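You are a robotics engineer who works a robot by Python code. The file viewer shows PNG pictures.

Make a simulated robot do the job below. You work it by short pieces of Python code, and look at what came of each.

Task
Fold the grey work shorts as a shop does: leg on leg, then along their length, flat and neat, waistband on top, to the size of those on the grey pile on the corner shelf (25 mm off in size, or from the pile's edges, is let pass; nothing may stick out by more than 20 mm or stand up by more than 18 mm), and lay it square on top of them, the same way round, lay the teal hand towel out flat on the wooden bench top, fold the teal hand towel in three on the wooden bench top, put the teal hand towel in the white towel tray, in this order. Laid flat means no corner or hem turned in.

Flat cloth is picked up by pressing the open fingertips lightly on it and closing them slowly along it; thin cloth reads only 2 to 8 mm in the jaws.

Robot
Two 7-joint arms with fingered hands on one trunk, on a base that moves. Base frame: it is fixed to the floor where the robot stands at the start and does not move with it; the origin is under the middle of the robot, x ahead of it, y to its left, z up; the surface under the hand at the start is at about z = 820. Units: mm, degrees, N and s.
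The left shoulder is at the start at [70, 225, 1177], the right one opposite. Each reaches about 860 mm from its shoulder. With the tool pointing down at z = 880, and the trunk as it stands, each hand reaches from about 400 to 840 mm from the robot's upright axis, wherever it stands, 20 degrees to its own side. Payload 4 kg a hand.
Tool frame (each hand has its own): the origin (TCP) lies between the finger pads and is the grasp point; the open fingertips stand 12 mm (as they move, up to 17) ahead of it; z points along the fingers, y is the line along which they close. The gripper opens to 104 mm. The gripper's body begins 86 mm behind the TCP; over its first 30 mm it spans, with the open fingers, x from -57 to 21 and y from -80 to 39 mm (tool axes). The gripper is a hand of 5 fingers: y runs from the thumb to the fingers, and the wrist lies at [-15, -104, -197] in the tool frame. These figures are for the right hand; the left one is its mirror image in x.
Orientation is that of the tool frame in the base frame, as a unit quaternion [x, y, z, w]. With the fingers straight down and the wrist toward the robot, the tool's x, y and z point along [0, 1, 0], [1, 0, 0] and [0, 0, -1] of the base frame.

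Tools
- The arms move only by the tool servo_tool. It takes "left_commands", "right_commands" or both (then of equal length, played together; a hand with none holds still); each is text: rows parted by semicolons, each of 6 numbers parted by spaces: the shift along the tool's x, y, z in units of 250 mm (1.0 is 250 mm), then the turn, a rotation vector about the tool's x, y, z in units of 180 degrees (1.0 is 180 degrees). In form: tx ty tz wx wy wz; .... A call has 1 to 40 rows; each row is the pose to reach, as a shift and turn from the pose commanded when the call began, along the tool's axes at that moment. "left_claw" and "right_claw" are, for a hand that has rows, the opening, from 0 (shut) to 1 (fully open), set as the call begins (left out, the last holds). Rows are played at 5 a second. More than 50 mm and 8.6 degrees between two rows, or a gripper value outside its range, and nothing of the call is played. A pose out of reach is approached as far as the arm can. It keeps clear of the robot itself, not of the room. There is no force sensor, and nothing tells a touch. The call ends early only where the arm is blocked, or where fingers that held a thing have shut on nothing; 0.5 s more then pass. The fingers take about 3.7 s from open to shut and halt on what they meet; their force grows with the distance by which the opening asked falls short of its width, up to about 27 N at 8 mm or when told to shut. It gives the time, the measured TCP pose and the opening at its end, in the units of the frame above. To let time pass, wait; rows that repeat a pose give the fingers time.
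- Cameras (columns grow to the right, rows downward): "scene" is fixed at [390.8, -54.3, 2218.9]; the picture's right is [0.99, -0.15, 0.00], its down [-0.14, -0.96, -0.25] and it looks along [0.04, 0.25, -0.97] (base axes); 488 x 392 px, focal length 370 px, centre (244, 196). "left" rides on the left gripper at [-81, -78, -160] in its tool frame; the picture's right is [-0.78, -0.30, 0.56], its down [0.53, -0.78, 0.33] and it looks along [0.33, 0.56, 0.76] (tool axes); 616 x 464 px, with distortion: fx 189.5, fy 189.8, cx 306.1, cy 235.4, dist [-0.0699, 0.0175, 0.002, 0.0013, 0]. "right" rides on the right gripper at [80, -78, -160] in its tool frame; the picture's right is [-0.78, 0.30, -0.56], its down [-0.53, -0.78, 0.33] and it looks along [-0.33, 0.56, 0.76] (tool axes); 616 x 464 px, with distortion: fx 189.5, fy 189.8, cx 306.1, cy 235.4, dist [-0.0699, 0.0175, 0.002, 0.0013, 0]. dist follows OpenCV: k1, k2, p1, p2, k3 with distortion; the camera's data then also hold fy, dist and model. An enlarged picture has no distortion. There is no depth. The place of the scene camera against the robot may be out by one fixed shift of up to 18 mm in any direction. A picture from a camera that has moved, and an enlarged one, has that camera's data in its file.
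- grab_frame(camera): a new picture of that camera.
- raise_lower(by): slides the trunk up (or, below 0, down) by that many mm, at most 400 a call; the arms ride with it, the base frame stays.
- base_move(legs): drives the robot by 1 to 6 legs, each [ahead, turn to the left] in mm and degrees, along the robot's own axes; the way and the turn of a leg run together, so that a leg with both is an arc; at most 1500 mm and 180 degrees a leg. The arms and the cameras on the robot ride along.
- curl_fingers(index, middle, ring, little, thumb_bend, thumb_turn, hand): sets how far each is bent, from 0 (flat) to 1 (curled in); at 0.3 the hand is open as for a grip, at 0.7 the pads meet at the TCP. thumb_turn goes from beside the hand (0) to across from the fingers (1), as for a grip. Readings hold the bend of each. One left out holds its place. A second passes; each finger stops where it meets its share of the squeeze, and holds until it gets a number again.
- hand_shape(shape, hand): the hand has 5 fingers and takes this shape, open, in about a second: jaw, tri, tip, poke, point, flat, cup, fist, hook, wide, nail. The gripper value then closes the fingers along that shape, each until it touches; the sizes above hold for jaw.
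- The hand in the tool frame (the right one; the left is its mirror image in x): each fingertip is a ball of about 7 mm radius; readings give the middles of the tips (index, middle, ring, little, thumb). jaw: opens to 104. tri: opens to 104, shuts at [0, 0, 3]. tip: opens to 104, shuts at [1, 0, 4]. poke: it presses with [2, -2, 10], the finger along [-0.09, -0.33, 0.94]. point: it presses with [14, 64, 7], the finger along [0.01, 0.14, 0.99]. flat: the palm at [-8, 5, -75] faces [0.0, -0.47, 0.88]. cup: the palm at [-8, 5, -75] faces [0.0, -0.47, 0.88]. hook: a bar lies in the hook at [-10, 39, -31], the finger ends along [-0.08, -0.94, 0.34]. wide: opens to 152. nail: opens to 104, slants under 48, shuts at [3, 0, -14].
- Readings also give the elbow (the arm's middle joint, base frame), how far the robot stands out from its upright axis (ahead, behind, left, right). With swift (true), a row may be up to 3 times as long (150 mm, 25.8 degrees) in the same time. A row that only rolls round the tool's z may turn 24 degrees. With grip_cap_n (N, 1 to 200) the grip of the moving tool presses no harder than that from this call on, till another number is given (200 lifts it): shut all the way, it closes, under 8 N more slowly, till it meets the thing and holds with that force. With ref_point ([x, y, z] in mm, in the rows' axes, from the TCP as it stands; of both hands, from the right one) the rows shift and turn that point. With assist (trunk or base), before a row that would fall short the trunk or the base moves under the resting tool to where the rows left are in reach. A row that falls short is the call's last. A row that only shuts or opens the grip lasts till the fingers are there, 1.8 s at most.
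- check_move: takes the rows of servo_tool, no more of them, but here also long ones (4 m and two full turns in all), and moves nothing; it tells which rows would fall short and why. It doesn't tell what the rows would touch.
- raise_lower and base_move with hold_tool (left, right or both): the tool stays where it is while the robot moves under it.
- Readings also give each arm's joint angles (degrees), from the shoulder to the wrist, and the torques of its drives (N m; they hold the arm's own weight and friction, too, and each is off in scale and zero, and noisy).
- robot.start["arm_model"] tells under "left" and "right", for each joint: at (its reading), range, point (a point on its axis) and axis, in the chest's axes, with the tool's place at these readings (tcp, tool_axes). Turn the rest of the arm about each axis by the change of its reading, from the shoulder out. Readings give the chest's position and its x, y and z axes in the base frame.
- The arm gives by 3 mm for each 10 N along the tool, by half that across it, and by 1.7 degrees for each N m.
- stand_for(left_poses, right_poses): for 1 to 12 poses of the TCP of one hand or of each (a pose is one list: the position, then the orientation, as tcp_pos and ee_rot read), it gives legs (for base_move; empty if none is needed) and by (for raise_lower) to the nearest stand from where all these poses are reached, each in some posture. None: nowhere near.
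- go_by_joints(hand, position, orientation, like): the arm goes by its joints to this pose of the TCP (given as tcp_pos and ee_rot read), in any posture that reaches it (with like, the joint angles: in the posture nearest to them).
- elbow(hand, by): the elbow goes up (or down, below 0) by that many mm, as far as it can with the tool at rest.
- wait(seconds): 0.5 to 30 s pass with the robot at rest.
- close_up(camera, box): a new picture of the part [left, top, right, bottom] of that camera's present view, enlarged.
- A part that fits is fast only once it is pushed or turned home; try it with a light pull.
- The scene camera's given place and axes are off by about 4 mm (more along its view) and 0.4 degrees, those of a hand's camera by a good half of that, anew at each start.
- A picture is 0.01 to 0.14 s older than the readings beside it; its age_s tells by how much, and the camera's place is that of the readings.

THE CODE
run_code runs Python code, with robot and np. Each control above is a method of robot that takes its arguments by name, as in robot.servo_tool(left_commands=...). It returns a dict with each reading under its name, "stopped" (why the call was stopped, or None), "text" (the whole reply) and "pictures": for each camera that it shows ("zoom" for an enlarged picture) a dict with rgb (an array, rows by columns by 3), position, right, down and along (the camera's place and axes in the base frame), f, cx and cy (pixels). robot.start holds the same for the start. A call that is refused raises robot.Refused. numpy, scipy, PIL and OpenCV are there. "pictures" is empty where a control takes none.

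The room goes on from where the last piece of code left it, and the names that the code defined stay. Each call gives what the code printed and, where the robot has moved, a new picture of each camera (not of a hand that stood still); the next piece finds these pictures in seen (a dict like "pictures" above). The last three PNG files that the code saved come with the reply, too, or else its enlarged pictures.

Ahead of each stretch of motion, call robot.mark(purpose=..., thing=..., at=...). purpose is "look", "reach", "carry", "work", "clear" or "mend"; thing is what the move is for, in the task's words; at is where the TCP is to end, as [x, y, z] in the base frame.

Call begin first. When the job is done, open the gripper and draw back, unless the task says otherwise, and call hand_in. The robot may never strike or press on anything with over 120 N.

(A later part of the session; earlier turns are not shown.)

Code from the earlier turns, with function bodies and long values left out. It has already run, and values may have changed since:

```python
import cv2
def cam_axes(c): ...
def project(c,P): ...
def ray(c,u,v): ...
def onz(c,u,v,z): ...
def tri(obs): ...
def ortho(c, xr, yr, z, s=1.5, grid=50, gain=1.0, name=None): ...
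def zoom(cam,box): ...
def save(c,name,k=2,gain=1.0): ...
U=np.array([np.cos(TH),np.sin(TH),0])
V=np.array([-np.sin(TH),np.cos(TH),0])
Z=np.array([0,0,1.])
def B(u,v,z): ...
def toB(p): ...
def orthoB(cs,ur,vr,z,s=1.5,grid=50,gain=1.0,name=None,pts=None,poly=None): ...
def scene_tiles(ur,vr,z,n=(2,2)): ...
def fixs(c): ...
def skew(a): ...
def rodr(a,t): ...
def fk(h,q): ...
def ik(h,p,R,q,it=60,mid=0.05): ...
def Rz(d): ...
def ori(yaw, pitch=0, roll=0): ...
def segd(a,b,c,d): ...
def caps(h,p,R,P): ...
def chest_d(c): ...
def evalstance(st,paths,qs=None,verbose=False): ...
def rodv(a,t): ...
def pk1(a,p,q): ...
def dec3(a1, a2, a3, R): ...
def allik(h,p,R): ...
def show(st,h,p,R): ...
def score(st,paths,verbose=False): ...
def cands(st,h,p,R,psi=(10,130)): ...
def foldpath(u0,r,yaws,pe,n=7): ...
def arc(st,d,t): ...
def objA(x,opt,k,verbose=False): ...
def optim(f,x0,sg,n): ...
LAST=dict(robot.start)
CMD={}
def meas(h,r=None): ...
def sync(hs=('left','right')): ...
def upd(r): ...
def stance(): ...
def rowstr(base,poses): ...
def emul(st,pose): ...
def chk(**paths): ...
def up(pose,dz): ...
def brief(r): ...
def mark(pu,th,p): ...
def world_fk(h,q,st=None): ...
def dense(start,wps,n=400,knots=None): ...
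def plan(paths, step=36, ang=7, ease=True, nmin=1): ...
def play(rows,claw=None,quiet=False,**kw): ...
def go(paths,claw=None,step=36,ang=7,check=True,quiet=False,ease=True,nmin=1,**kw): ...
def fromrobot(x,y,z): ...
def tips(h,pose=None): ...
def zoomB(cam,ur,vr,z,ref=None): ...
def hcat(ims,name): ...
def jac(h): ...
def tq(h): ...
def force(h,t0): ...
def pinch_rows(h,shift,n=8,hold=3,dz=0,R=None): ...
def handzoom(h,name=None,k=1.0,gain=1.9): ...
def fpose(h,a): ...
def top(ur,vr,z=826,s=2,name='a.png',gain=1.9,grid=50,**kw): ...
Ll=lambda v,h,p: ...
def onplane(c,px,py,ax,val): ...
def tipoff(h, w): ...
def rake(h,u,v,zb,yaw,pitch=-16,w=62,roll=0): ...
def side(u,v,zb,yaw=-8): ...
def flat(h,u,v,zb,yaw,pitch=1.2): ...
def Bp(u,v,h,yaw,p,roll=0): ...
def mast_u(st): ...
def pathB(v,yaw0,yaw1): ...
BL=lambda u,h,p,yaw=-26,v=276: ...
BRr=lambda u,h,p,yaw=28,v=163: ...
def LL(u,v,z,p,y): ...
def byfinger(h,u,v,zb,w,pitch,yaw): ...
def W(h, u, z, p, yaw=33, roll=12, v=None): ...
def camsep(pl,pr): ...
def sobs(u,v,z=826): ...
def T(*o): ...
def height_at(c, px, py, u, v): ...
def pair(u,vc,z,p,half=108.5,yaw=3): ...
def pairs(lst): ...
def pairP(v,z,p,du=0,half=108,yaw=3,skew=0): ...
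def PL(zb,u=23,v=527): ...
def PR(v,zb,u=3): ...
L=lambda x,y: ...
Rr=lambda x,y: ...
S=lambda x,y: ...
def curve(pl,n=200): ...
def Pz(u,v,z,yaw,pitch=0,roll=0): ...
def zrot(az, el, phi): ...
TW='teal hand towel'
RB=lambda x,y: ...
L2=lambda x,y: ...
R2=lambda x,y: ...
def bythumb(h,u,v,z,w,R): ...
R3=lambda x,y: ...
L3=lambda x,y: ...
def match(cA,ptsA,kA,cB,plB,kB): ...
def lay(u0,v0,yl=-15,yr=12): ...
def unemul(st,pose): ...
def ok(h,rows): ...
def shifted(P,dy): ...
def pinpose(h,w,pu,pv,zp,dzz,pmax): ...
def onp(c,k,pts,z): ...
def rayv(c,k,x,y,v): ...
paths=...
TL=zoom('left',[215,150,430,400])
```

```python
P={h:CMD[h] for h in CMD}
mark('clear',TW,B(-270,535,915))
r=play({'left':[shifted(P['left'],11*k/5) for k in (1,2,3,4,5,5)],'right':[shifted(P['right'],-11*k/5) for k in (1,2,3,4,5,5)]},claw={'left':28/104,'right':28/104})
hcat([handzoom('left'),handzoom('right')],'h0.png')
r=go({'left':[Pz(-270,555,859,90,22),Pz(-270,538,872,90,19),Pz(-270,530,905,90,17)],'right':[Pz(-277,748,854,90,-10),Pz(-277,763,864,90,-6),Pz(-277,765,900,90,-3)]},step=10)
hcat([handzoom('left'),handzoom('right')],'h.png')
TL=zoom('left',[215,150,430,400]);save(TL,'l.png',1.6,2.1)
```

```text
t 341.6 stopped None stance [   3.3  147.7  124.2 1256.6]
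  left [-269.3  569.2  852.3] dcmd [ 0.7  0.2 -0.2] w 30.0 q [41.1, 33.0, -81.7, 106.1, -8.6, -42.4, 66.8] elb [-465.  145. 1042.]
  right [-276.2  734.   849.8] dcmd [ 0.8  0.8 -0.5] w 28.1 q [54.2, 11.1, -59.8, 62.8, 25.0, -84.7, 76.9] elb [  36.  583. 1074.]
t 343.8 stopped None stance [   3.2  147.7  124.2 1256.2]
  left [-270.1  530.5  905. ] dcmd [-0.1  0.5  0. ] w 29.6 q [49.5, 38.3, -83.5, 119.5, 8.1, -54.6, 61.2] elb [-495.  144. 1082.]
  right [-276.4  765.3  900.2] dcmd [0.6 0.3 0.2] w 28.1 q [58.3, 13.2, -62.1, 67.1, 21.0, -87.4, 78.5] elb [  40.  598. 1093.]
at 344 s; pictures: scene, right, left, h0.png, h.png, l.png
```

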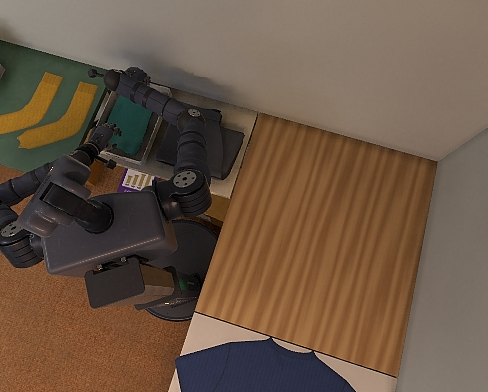

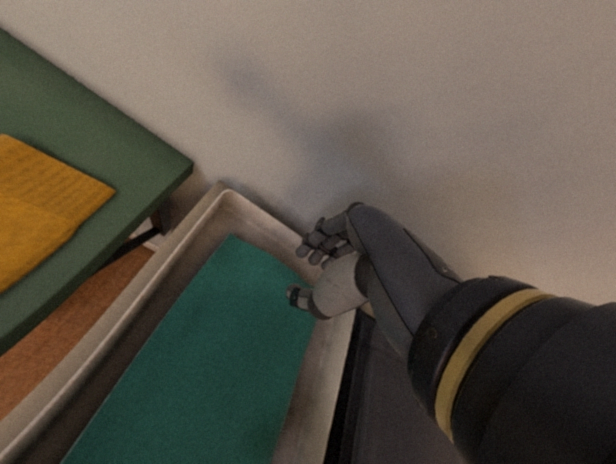

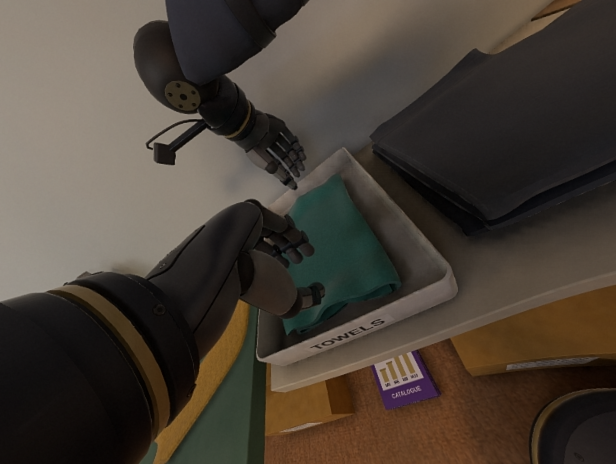

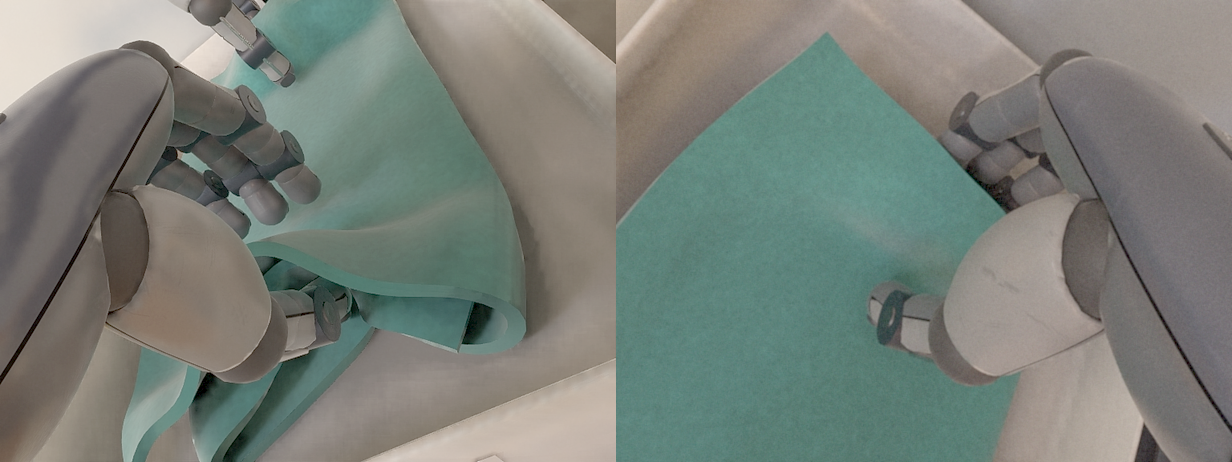

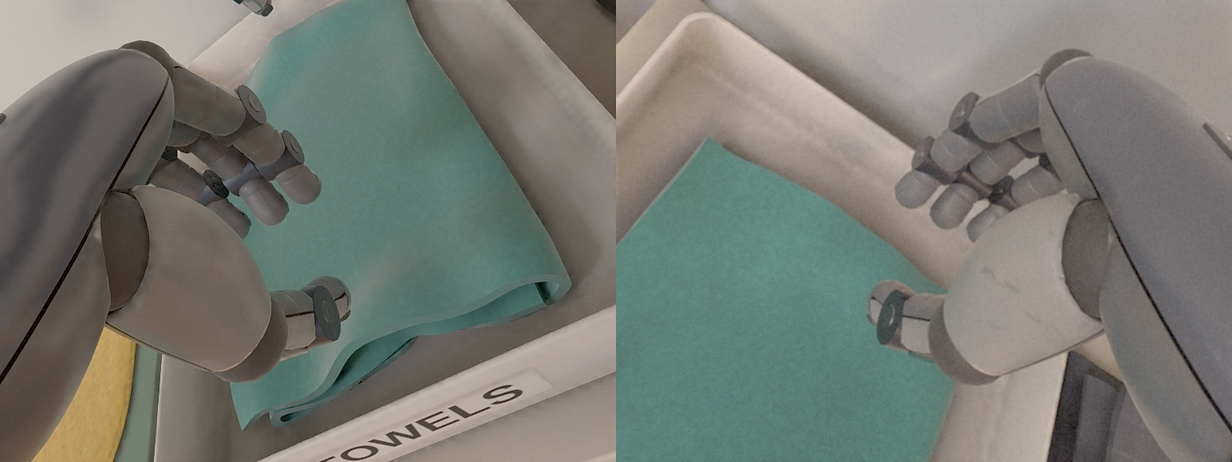

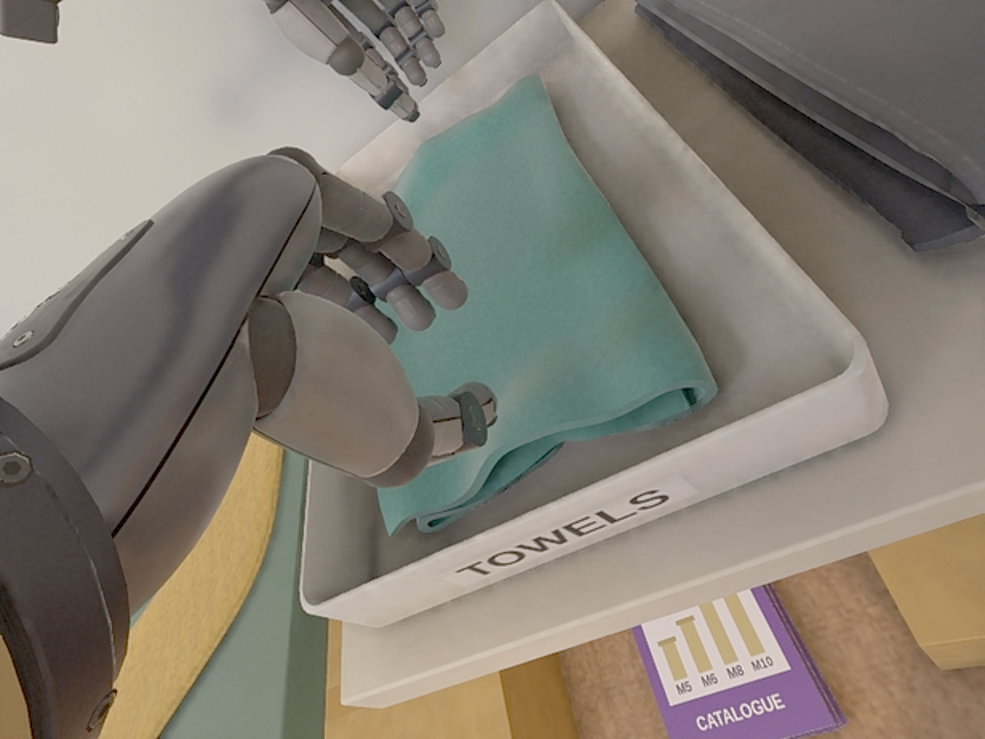

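```python
TL=zoom('left',[270,265,410,345]);save(TL,'l.png',1.7,2.1)
TS=zoomB('scene',(-400,-150),(470,640),840)[1];save(TS,'s.png',2.0,2.0)
top((-450,-100),(440,860),z=838,s=2.2,name='t.png')
```

```text
at 344 s; pictures: l.png, s.png, t.png
```

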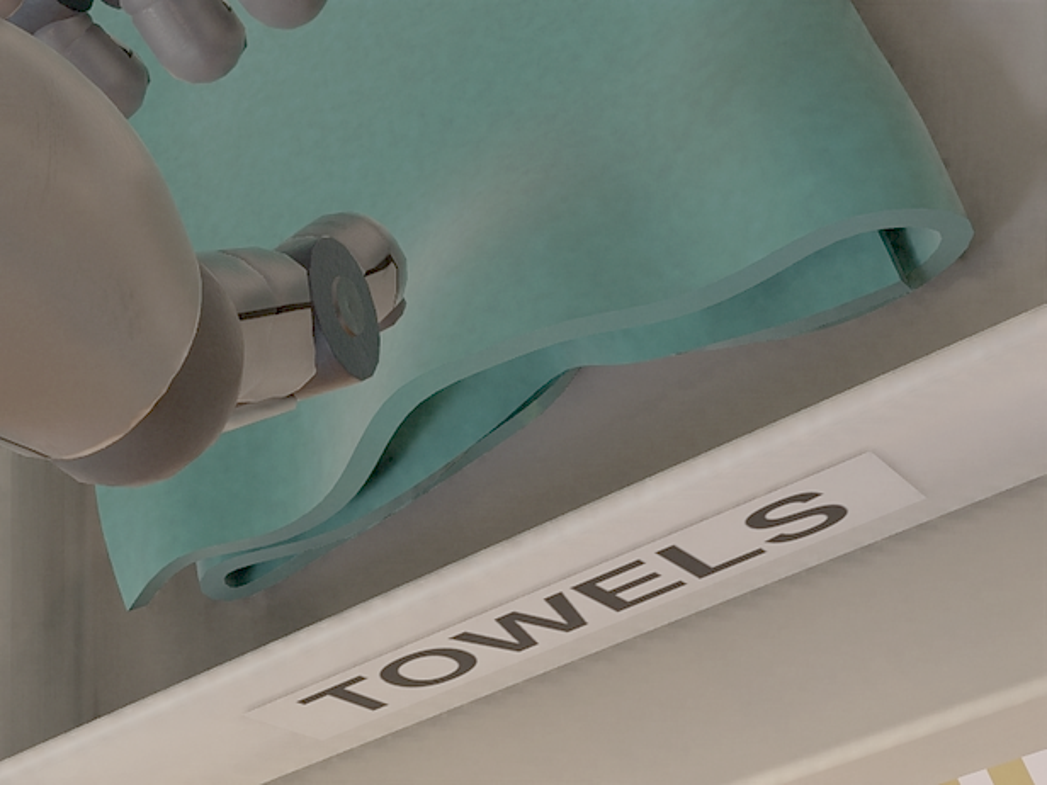

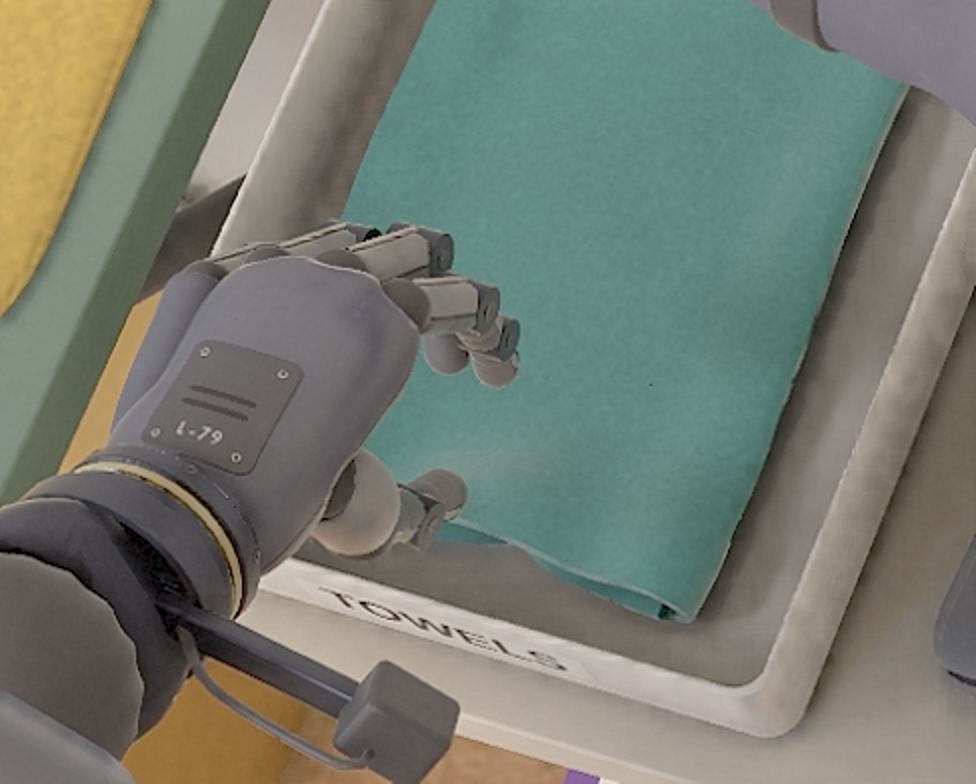

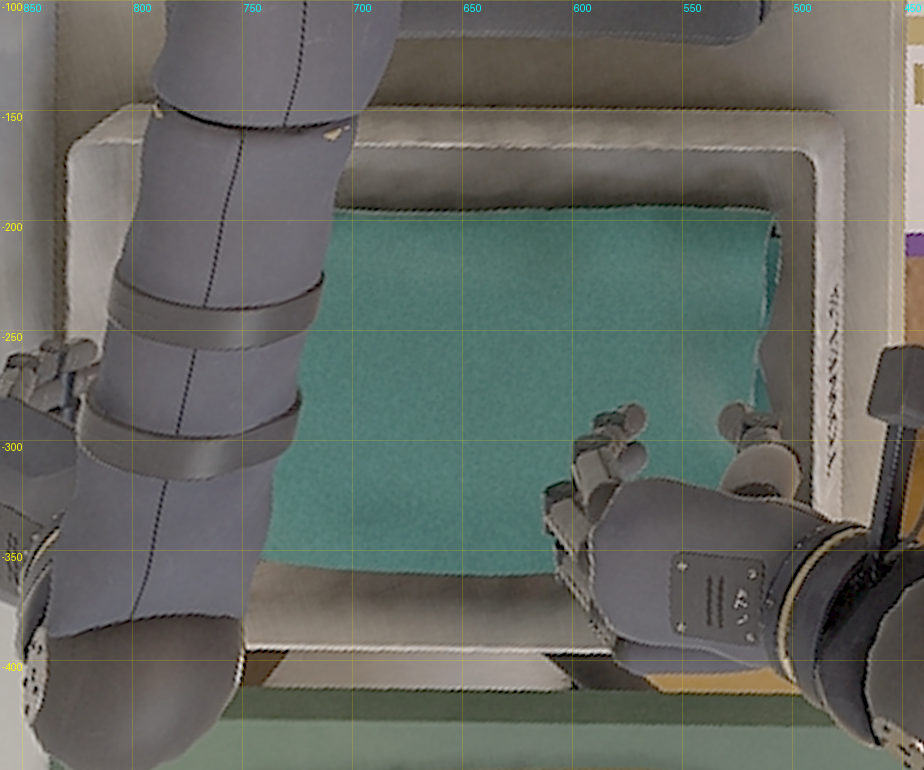

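```python
Lk=lambda x,y:(TL,x/1.7,y/1.7);Sk=lambda x,y:(TS,x/2,y/2)
print('fold end',T(Lk(968,232),Sk(695,618)),'inner corner',T(Lk(915,288),Sk(660,617)),'notch',T(Lk(580,368),Sk(520,545)))
for n,(x,y) in dict(hump=(420,380),hump2=(520,335),flat=(700,292),fold=(900,212),bottom=(800,335),lowmid=(480,455),flapend=(130,605),lfold=(215,598),lfoldtop=(200,552)).items():
    print(n,[rayv(TL,1.7,x,y,v).tolist() for v in (505,510,515,520)])
```

```text
fold end (array([-205. ,  515.8,  821.7]), [2.9, 2.9]) inner corner (array([-216.2,  512.5,  820.7]), [2.3, 2.3]) notch (array([-265.9,  518.8,  832.7]), [3.0, 3.0])
hump [[-275.0, 505.0, 876.0], [-280.0, 510.0, 868.0], [-284.0, 515.0, 860.0], [-289.0, 520.0, 851.0]]
hump2 [[-260.0, 505.0, 875.0], [-263.0, 510.0, 866.0], [-267.0, 515.0, 858.0], [-270.0, 520.0, 850.0]]
flat [[-237.0, 505.0, 864.0], [-239.0, 510.0, 855.0], [-242.0, 515.0, 846.0], [-244.0, 520.0, 838.0]]
fold [[-210.0, 505.0, 860.0], [-211.0, 510.0, 851.0], [-212.0, 515.0, 842.0], [-213.0, 520.0, 833.0]]
bottom [[-232.0, 505.0, 842.0], [-234.0, 510.0, 832.0], [-236.0, 515.0, 822.0], [-239.0, 520.0, 812.0]]
lowmid [[-282.0, 505.0, 850.0], [-287.0, 510.0, 841.0], [-291.0, 515.0, 831.0], [-296.0, 520.0, 822.0]]
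flapend [[-349.0, 505.0, 856.0], [-357.0, 510.0, 846.0], [-365.0, 515.0, 837.0], [-373.0, 520.0, 828.0]]
lfold [[-339.0, 505.0, 846.0], [-346.0, 510.0, 836.0], [-354.0, 515.0, 826.0], [-362.0, 520.0, 816.0]]
lfoldtop [[-329.0, 505.0, 861.0], [-336.0, 510.0, 852.0], [-343.0, 515.0, 843.0], [-350.0, 520.0, 834.0]]
at 344 s; pictures: none, as the robot has not moved
```

```python
mark('work',TW,B(-277,531,846))
paths={'left':[Pz(-274,531,880,90,10),Pz(-276,531,858,90,5),Pz(-276,531,845.5,90,3)],
       'right':[Pz(-268,745,935,93,0),Pz(-240,710,985,98,4),Pz(-215,685,1015,102,6)]}
r=go(paths,claw={'left':6/104},step=24)
print(tips('left'))
hz=handzoom('left')
mark('clear',TW,B(-290,470,975))
r=go({'left':[Pz(-276,531,870,90,5),Pz(-280,520,925,90,12)]},step=20,ease=False)
r=go({'left':[Pz(-290,470,975,92,18)],'right':[Pz(-195,650,1030,104,10)]},claw={'left':1.0,'right':1.0},step=20)
hcat([hz,handzoom('left')],'h.png')
TL=zoomB('left',(-390,-160),(480,820),840)[1];save(TL,'l.png',1.6,2.1)
top((-450,250),(440,860),z=845,s=1.5,name='t.png')
```

```text
t 345.9 stopped None stance [   3.3  147.5  124.2 1255.7]
  left [-276.2  531.3  846.5] dcmd [-0.2  0.3  1. ] w 5.3 q [52.9, 32.8, -86.7, 108.3, 23.7, -56.2, 53.5] elb [-486.  178. 1083.]
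  right [-214.1  685.  1014.8] dcmd [ 0.9 -0.  -0.2] w 28.1 q [57.9, 27.4, -61.6, 109.4, 20.8, -105.9, 78.6] elb [ 116.  624. 1104.]
[[-269.84010773  540.66142414  842.6946533 ]
 [-287.24036804  540.94317383  842.80216252]
 [-302.84326786  541.99539768  847.25775923]
 [-319.24992285  543.57233427  858.75101566]
 [-276.72607127  521.13089724  842.64965078]]
t 347.3 stopped None stance [   3.3  147.4  124.2 1256.4]
  left [-279.9  519.9  925.4] dcmd [ 0.1 -0.1  0.4] w 4.2 q [54.5, 39.6, -82.8, 122.0, 19.3, -59.0, 57.2] elb [-507.  150. 1104.]
  right [-214.5  684.9 1014.7] dcmd [ 0.5 -0.1 -0.3] w 28.1 q [57.9, 27.4, -61.6, 109.2, 20.8, -105.8, 78.6] elb [ 116.  624. 1104.]
t 348.7 stopped None stance [   3.2  147.8  124.2 1255.9]
  left [-289.8  470.1  975.1] dcmd [0.2 0.1 0.1] w 99.2 q [52.7, 50.1, -80.3, 136.9, 12.9, -61.8, 62.4] elb [-524.   94. 1121.]
  right [-194.3  650.  1030.1] dcmd [ 0.7 -0.   0.1] w 96.9 q [56.8, 28.9, -63.0, 119.9, 17.7, -111.8, 80.7] elb [ 127.  623. 1101.]
at 350 s; pictures: scene, right, left, h.png, l.png, t.png
```

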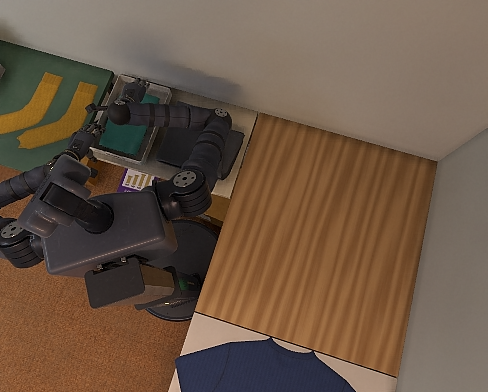

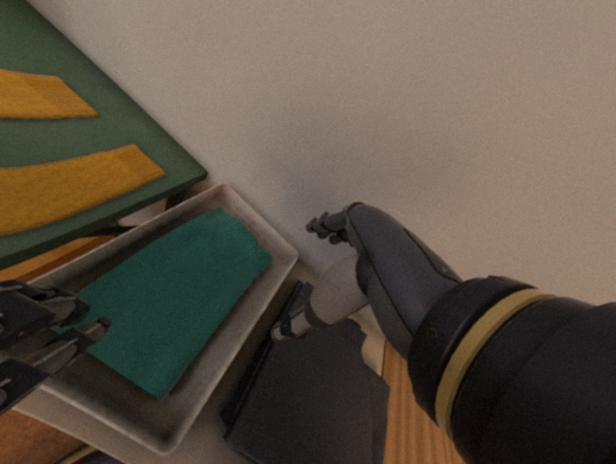

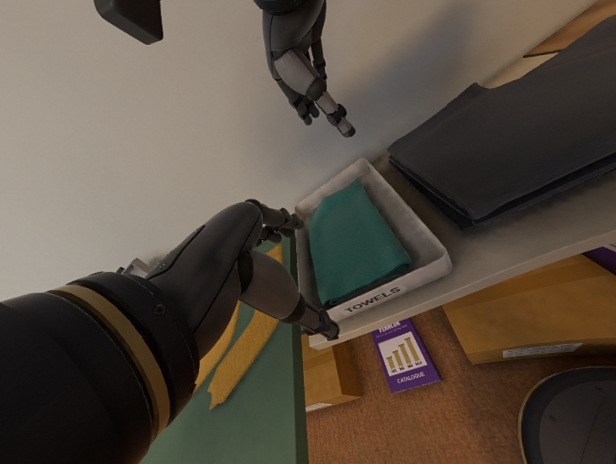

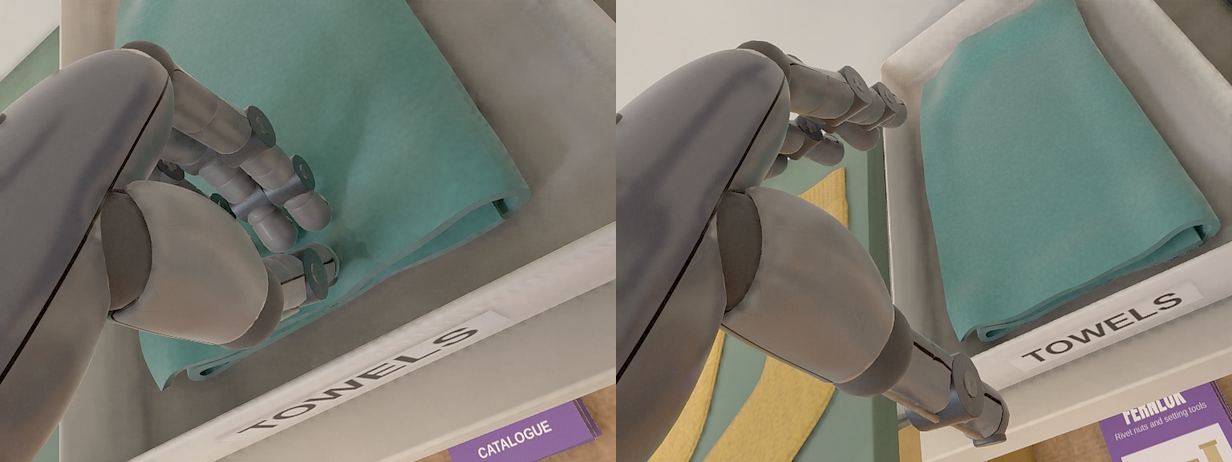

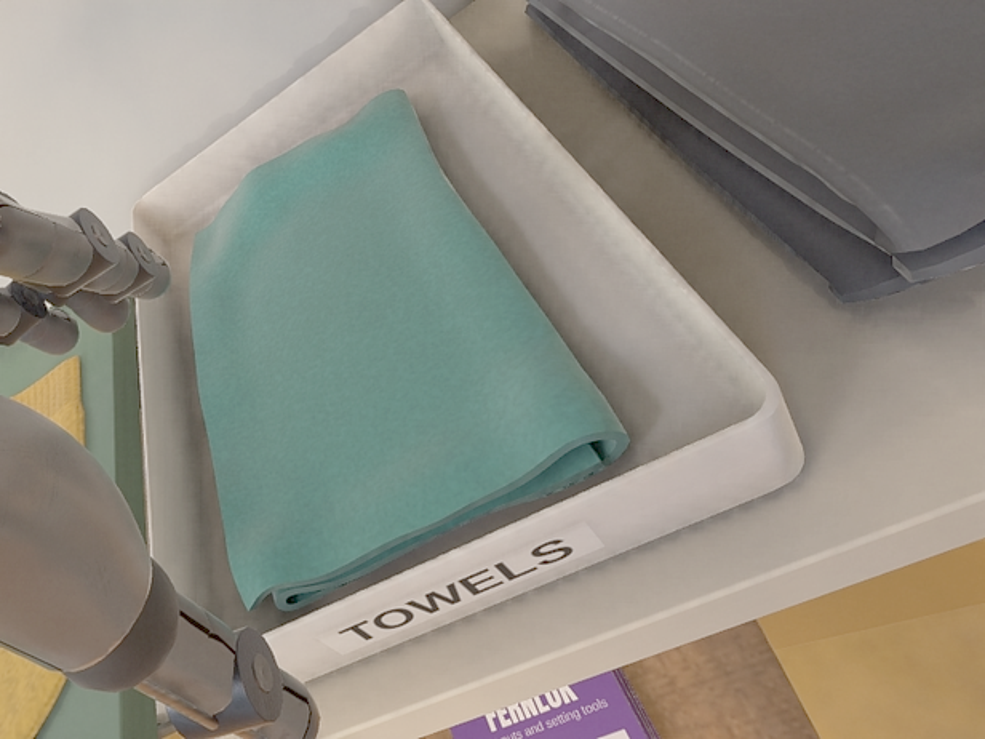

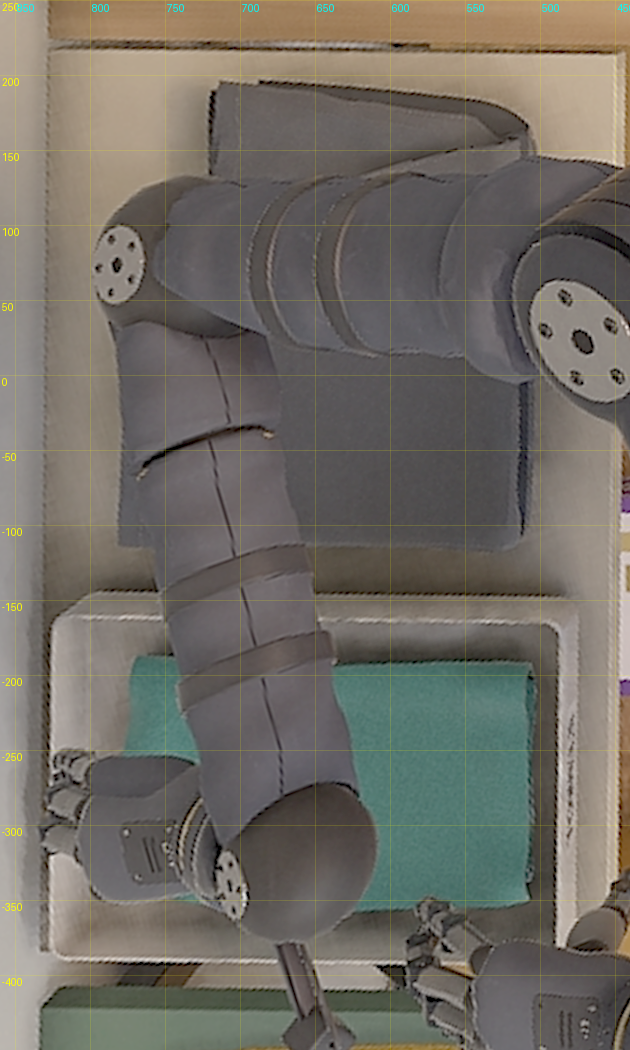

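```python
FR=zoomB('right',(-380,-170),(690,815),840)[1];save(FR,'r.png',1.5,2.1)
FL=zoomB('left',(-380,-170),(690,815),845)[1];save(FL,'l.png',1.5,2.1)
SH=zoomB('left',(-130,200),(500,790),860)[1];save(SH,'sh.png',1.6,2.4)
```

```text
at 353 s; pictures: r.png, l.png, sh.png
```

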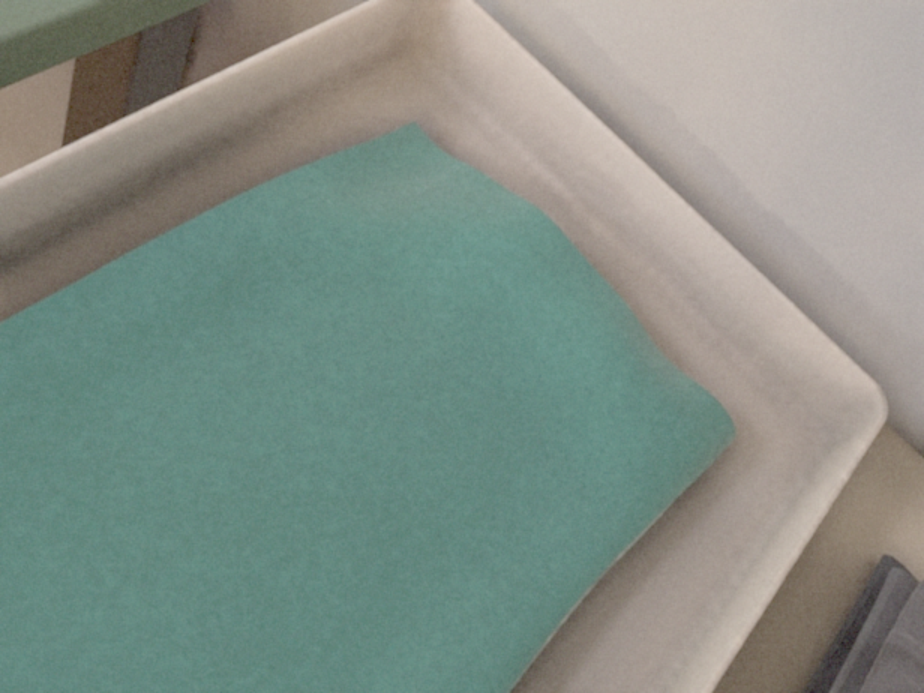

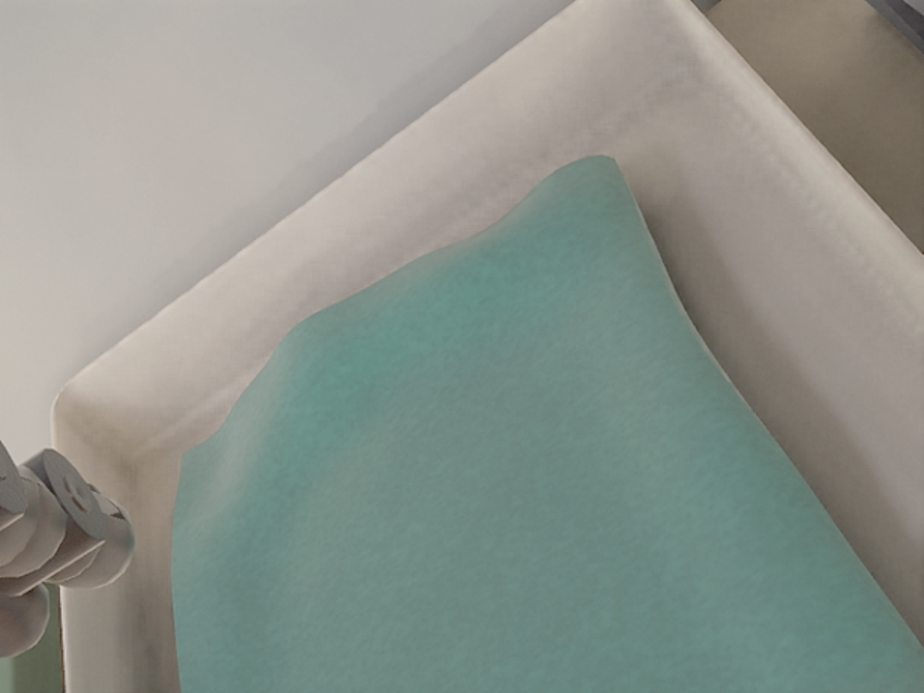

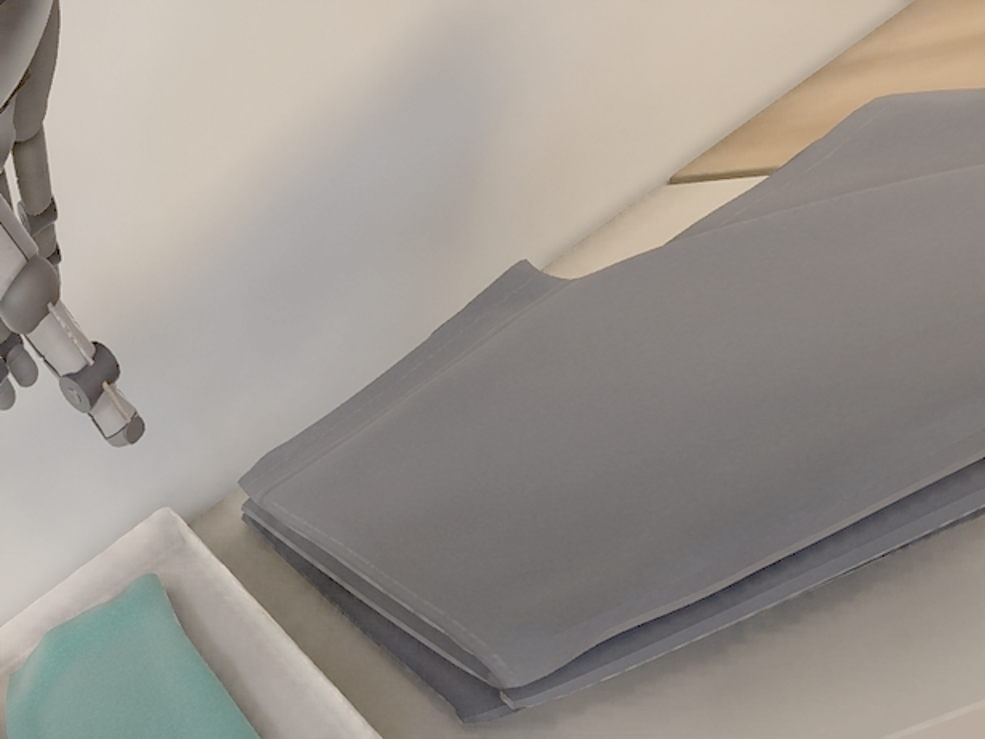

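```python
a=lambda x,y:(FR,x/1.5,y/1.5);b=lambda x,y:(FL,x/1.5,y/1.5)
print('left corner',T(a(416,123),b(183,454)),'hump',T(a(540,208),b(297,325)),'right',T(a(730,418),b(600,156)))
eR=[(416,123),(450,156),(500,185),(540,208),(590,265),(640,320),(670,360),(715,397),(735,430)]
eL=[(183,454),(215,432),(240,395),(297,325),(350,297),(420,258),(480,232),(520,200),(565,165),(600,155),(615,162)]
for P_,e in match(FR,eR,1.5,FL,eL,1.5): print(np.round(P_),e)
print('rim corner',T(a(885,405),b(640,-45)) if False else '',T(a(422,-20),b(58,395)))
```

```text
left corner (array([-352.7,  780.2,  843.3]), [2.4, 2.4]) hump (array([-299.3,  777.8,  858.4]), [0.2, 0.2]) right (array([-201.4,  775. ,  846.4]), [0.5, 0.5])
[-351.  782.  842.] 0.1
[-333.  776.  848.] 0.1
[-314.  777.  854.] 0.0
[-300.  778.  858.] 0.1
[-274.  777.  855.] 0.0
[-249.  777.  850.] 0.1
[-232.  773.  851.] 0.1
[-212.  773.  852.] 0.1
[-198.  776.  842.] 0.6
rim corner  (array([-378.5,  800.5,  876.9]), [0.1, 0.1])
at 353 s; pictures: none, as the robot has not moved
```

```python
mark('work',TW,B(-296,710,846))
paths={'right':[Pz(-255,695,950,97,4),Pz(-294,709,885,90,-1),Pz(-296,710,846,90,-1.5)]}
score(stance(),{'right':paths['right'],'left':[CMD['left']]*3},True)
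r=go(paths,step=26)
print(tips('right'))
hz=handzoom('right')
mark('clear',TW,B(-195,650,1020))
r=go({'right':[Pz(-294,708,890,90,0),Pz(-250,690,965,97,5),Pz(-195,650,1020,104,12)]},step=26)
FR=zoomB('right',(-380,-170),(690,815),840)[1];save(FR,'r.png',1.5,2.1)
FL=zoomB('left',(-380,-170),(690,815),845)[1];save(FL,'l.png',1.5,2.1)
TL=zoomB('left',(-390,-160),(480,820),840)[1];save(TL,'t.png',1.6,2.1)
```

```text
0 right 33 108 [  92.   20. -114.   94.   50.  -80.  113.]
0 left 7 12 [  2.  11. -21. 137.  15. -78.  -1.]
  arms 89
1 right 36 96 [  78.   13. -103.   73.   46.  -79.  107.]
1 left 7 12 [  2.  11. -21. 137.  15. -78.  -1.]
  arms 77
2 right 34 84 [ 68.  11. -93.  67.  36. -80. 101.]
2 left 7 12 [  2.  11. -21. 137.  15. -78.  -1.]
  arms 67
t 355.3 stopped None stance [   3.3  147.3  124.2 1256.7]
  left [-289.9  470.1  975.3] dcmd [0.1 0.1 0.3] w 99.2 q [52.7, 50.1, -80.4, 136.7, 12.9, -61.6, 62.4] elb [-523.   95. 1122.]
  right [-295.7  709.7  846.8] dcmd [ 0.3 -0.3  0.8] w 96.9 q [52.2, 8.5, -65.8, 67.6, 13.4, -86.9, 86.5] elb [  26.  568. 1062.]
[[-302.574382    766.75790234  843.14746947]
 [-284.37222207  768.51137215  841.81453383]
 [-267.5716594   768.9682159   846.00647702]
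 [-252.07335249  767.60546063  865.33457524]
 [-295.51637993  650.60951523  847.48990868]]
t 357.9 stopped None stance [   3.   147.7  124.2 1256.6]
  left [-290.3  470.3  975.3] dcmd [-0.3  0.3  0.3] w 99.2 q [52.7, 50.1, -80.3, 136.7, 13.0, -61.7, 62.4] elb [-523.   95. 1122.]
  right [-194.9  649.7 1019.2] dcmd [ 0.1 -0.3 -0.8] w 96.9 q [55.9, 29.6, -65.5, 120.4, 14.6, -110.1, 82.1] elb [ 132.  621. 1098.]
at 359 s; pictures: scene, right, r.png, l.png, t.png
```

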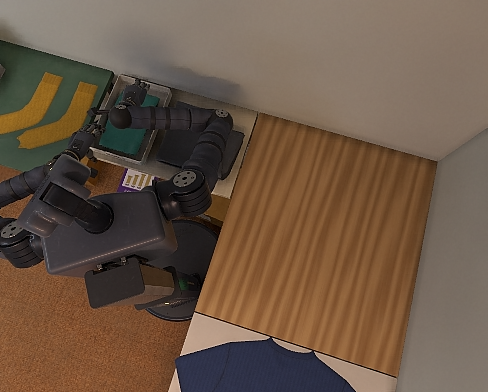

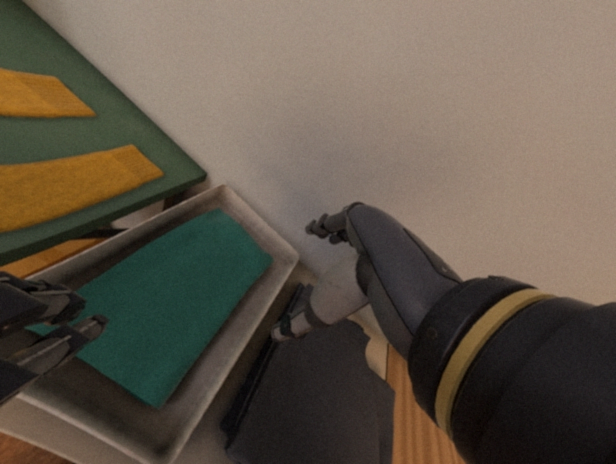

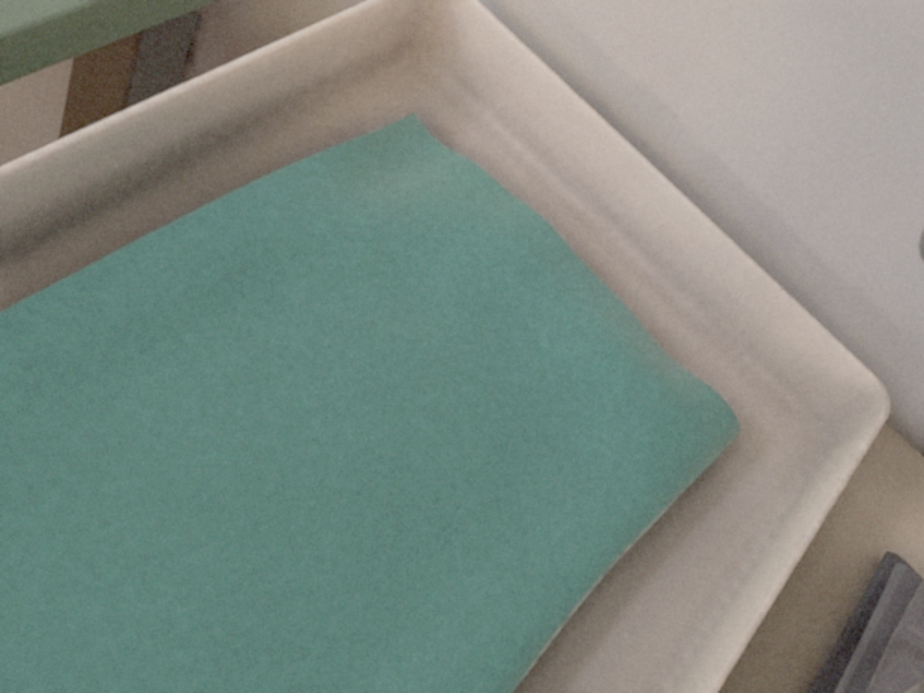

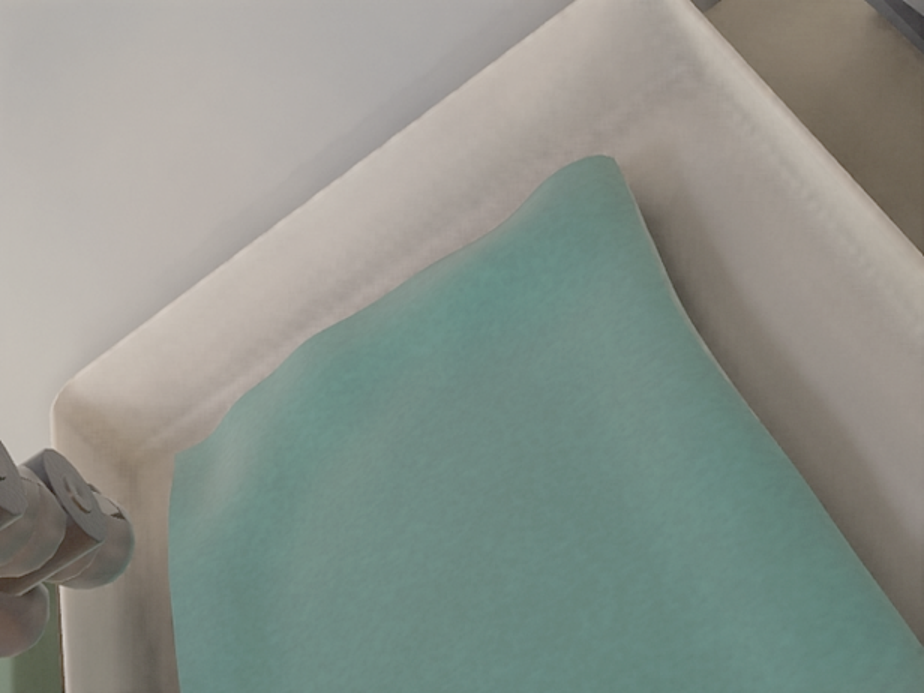

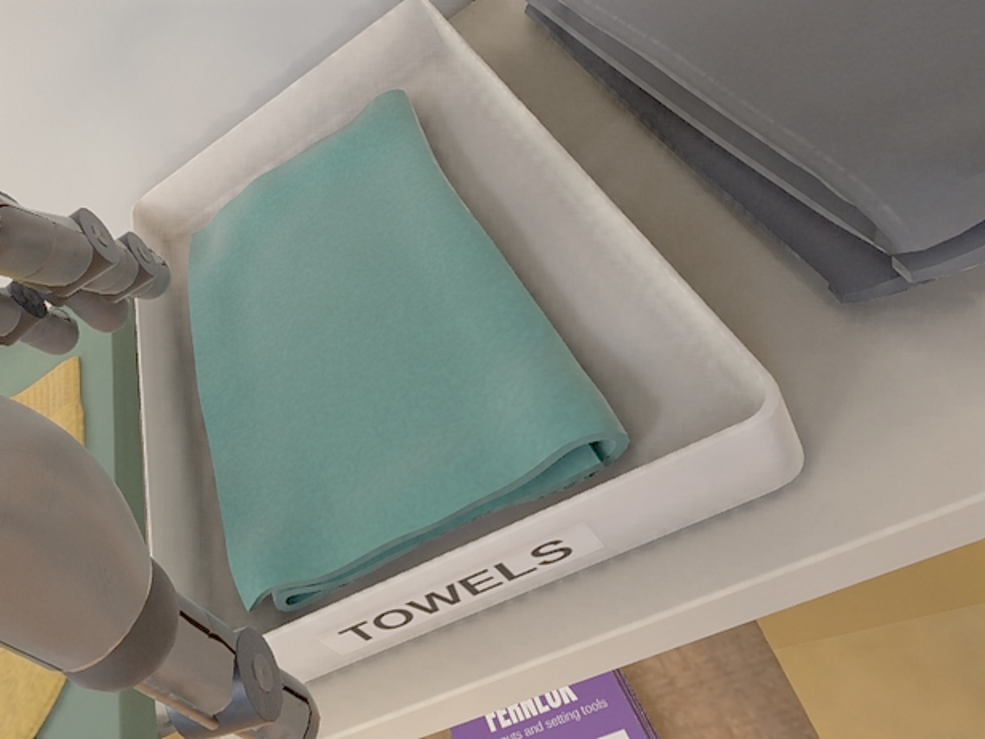

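```python
from scipy import ndimage as ndi
def avgzoom(h,ur,vr,z,n=3):
    c0=robot.grab_frame(camera=h)['pictures'][h]
    g=np.array([B(u,v,z) for u in np.linspace(*ur,4) for v in np.linspace(*vr,4)]);uv=project(c0,g)
    lo=np.maximum(uv.min(0)-3,0);hi=np.minimum(uv.max(0)+3,[616,464]);box=[int(lo[0]),int(lo[1]),int(hi[0]),int(hi[1])]
    cs=[zoom(h,box) for _ in range(n)];c=dict(cs[0]);c['g']=np.mean([k['rgb'][...,1].astype(np.float32) for k in cs],0);return c
def hmap(ur,vr,zs,s=1.5,win=6):
    cl=avgzoom('left',ur,vr,845);cr=avgzoom('right',ur,vr,845)
    uu,vv=np.meshgrid(np.arange(ur[0],ur[1],1/s),np.arange(vr[1],vr[0],-1/s));sc=[]
    for z in zs:
        P=uu[...,None]*U+vv[...,None]*V+z*Z;I=[]
        for c in (cl,cr):
            uv=project(c,P).astype(np.float32);im=np.log(cv2.remap(c['g'],uv[...,0]-.5,uv[...,1]-.5,cv2.INTER_LINEAR)+5)
            im=ndi.gaussian_filter(im,1.0*s)-ndi.gaussian_filter(im,3*s);I.append(np.clip(im,-.02,.02))
        f=lambda x:ndi.gaussian_filter(x,win*s)
        sc.append(f(I[0]*I[1])/np.sqrt(f(I[0]**2)*f(I[1]**2)+1e-14))
    sc=np.array(sc);return uu,vv,np.array(zs)[sc.argmax(0)],sc.max(0)
uu,vv,H,Q=hmap((-370,-180),(640,800),np.arange(826,866,1.0))
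k=15
print('     ',np.round(uu[0,::k]).astype(int))
for i in range(0,H.shape[0],k): print(int(vv[i,0]),' '.join(('%3d'%(h-800) if q>.3 else '  .') for h,q in zip(H[i,::k],Q[i,::k])))
print(np.median(Q))
```

```text
[-370 -360 -350 -340 -330 -320 -310 -300 -290 -280 -270 -260 -250 -240
 -230 -220 -210 -200 -190]
800  49  58  59  60  60  31  64  65  58  58  64  64  61  61  61  60  61  61  57
790  49  50  50  49  47  47  47  47  47  43  43  47  48  48  63   .   .  61   .
780  43  43  51  50  45  46  47  47  46  44  45  45  45   .   .   .  51  53   .
770  48  45   .  65  65  61   .  60  61  65  65   .   .   .  47   .  52   .   .
760  51  49  49  65  65  62   .   .  61  62  62   .   .  46  47   .   .   .   .
750  51  51   .  65  57  58   .   .   .   .   .   .   .  47  47   .   .   .   .
740  52   .   .  56  60   .   .   .   .   .   .   .   .   .   .   .  46  50  51
730  53   .   .   .  59   .   .   .   .   .   .   .   .   .   .  35  52  54  51
720   .  63   .   .   .   .   .   .   .   .   .   .   .   .   .   .  55  56  50
710  63  65  65   .   .   .   .   .   .   .   .   .   .   .   .  34  56  56  50
700  64   .  65   .   .   .   .   .   .   .   .   .   .   .   .  54  57  56  48
690  65   .  65  65   .   .   .   .   .   .   .   .  29   .   .  55  59  57  49
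680  39  39  65  64   .   .   .   .   .   .   .   .   .   .   .  64  60  58  52
670   .   .  65  60  60  60   .   .   .   .  65   .   .   .   .  65  61  60  55
660  36  36  65  64  62   .   .   .   .   .   .   .   .   .   .  65  64  62  58
650  30  26  65  65   .   .   .   .   .  58   .  60   .   .  29  60  64  63  61
0.29672086
at 361 s; pictures: 729_zoom.png, 730_zoom.png, 731_zoom.png
```

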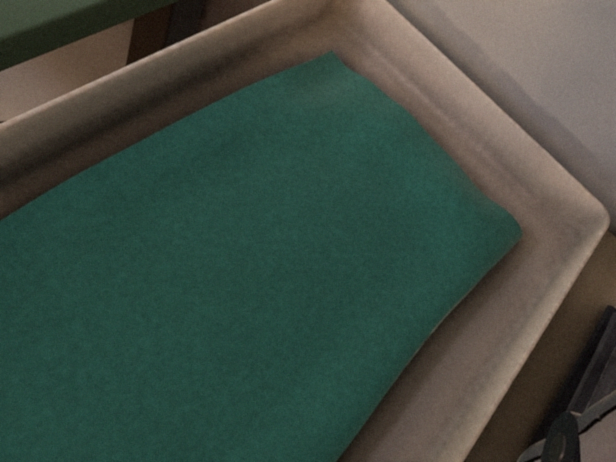

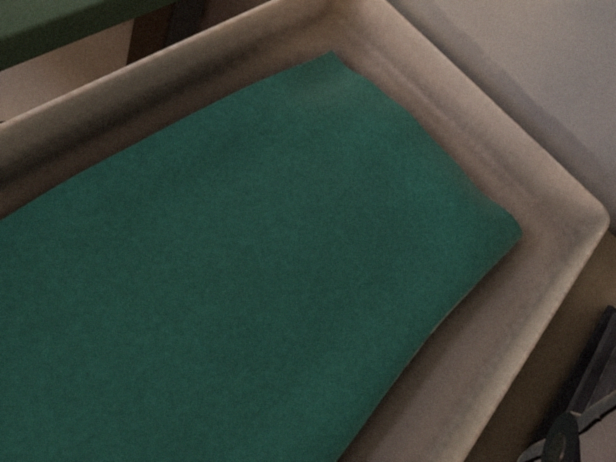

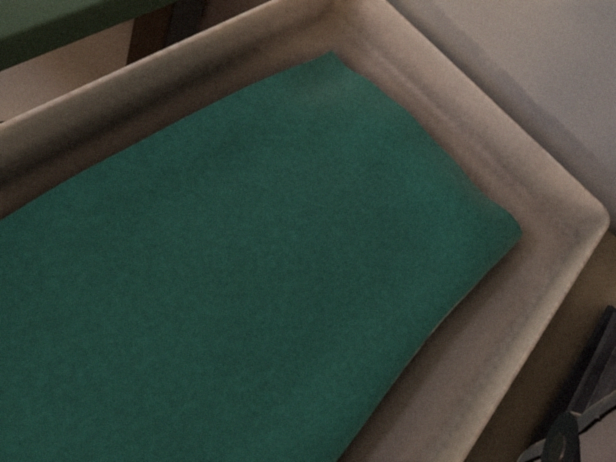

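```python
eR=[(415,114),(445,145),(475,163),(545,216),(600,280),(640,322),(670,358),(715,393),(740,428)]
eL=[(176,456),(210,437),(240,398),(300,345),(350,318),(420,272),(480,238),(520,205),(565,165),(600,155),(615,162)]
print([np.round(P_).tolist() for P_,e in match(FR,eR,1.5,FL,eL,1.5)])
c=robot.grab_frame(camera='scene')['pictures']['scene'];save(c,'final.png',2,1.3)
```

```text
[[-353.0, 782.0, 842.0], [-337.0, 778.0, 846.0], [-326.0, 778.0, 849.0], [-297.0, 782.0, 849.0], [-268.0, 776.0, 850.0], [-248.0, 776.0, 848.0], [-232.0, 770.0, 851.0], [-212.0, 770.0, 853.0], [-197.0, 773.0, 844.0]]
at 363 s; pictures: final.png
```

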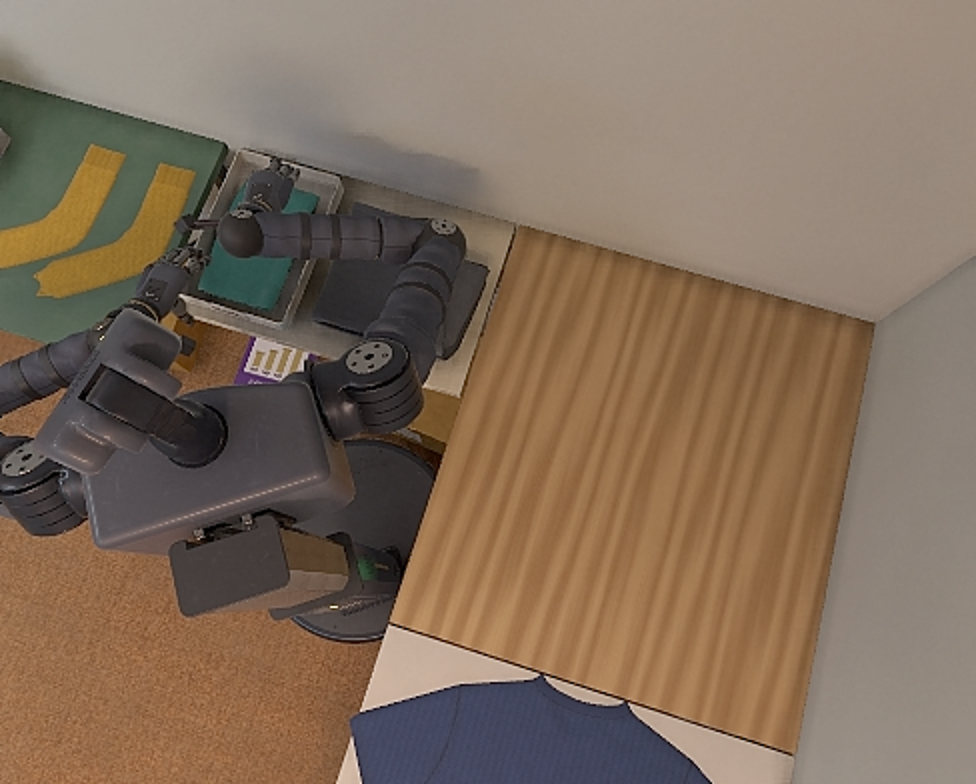

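Request:
hand_in()

```text
Handed in.
```

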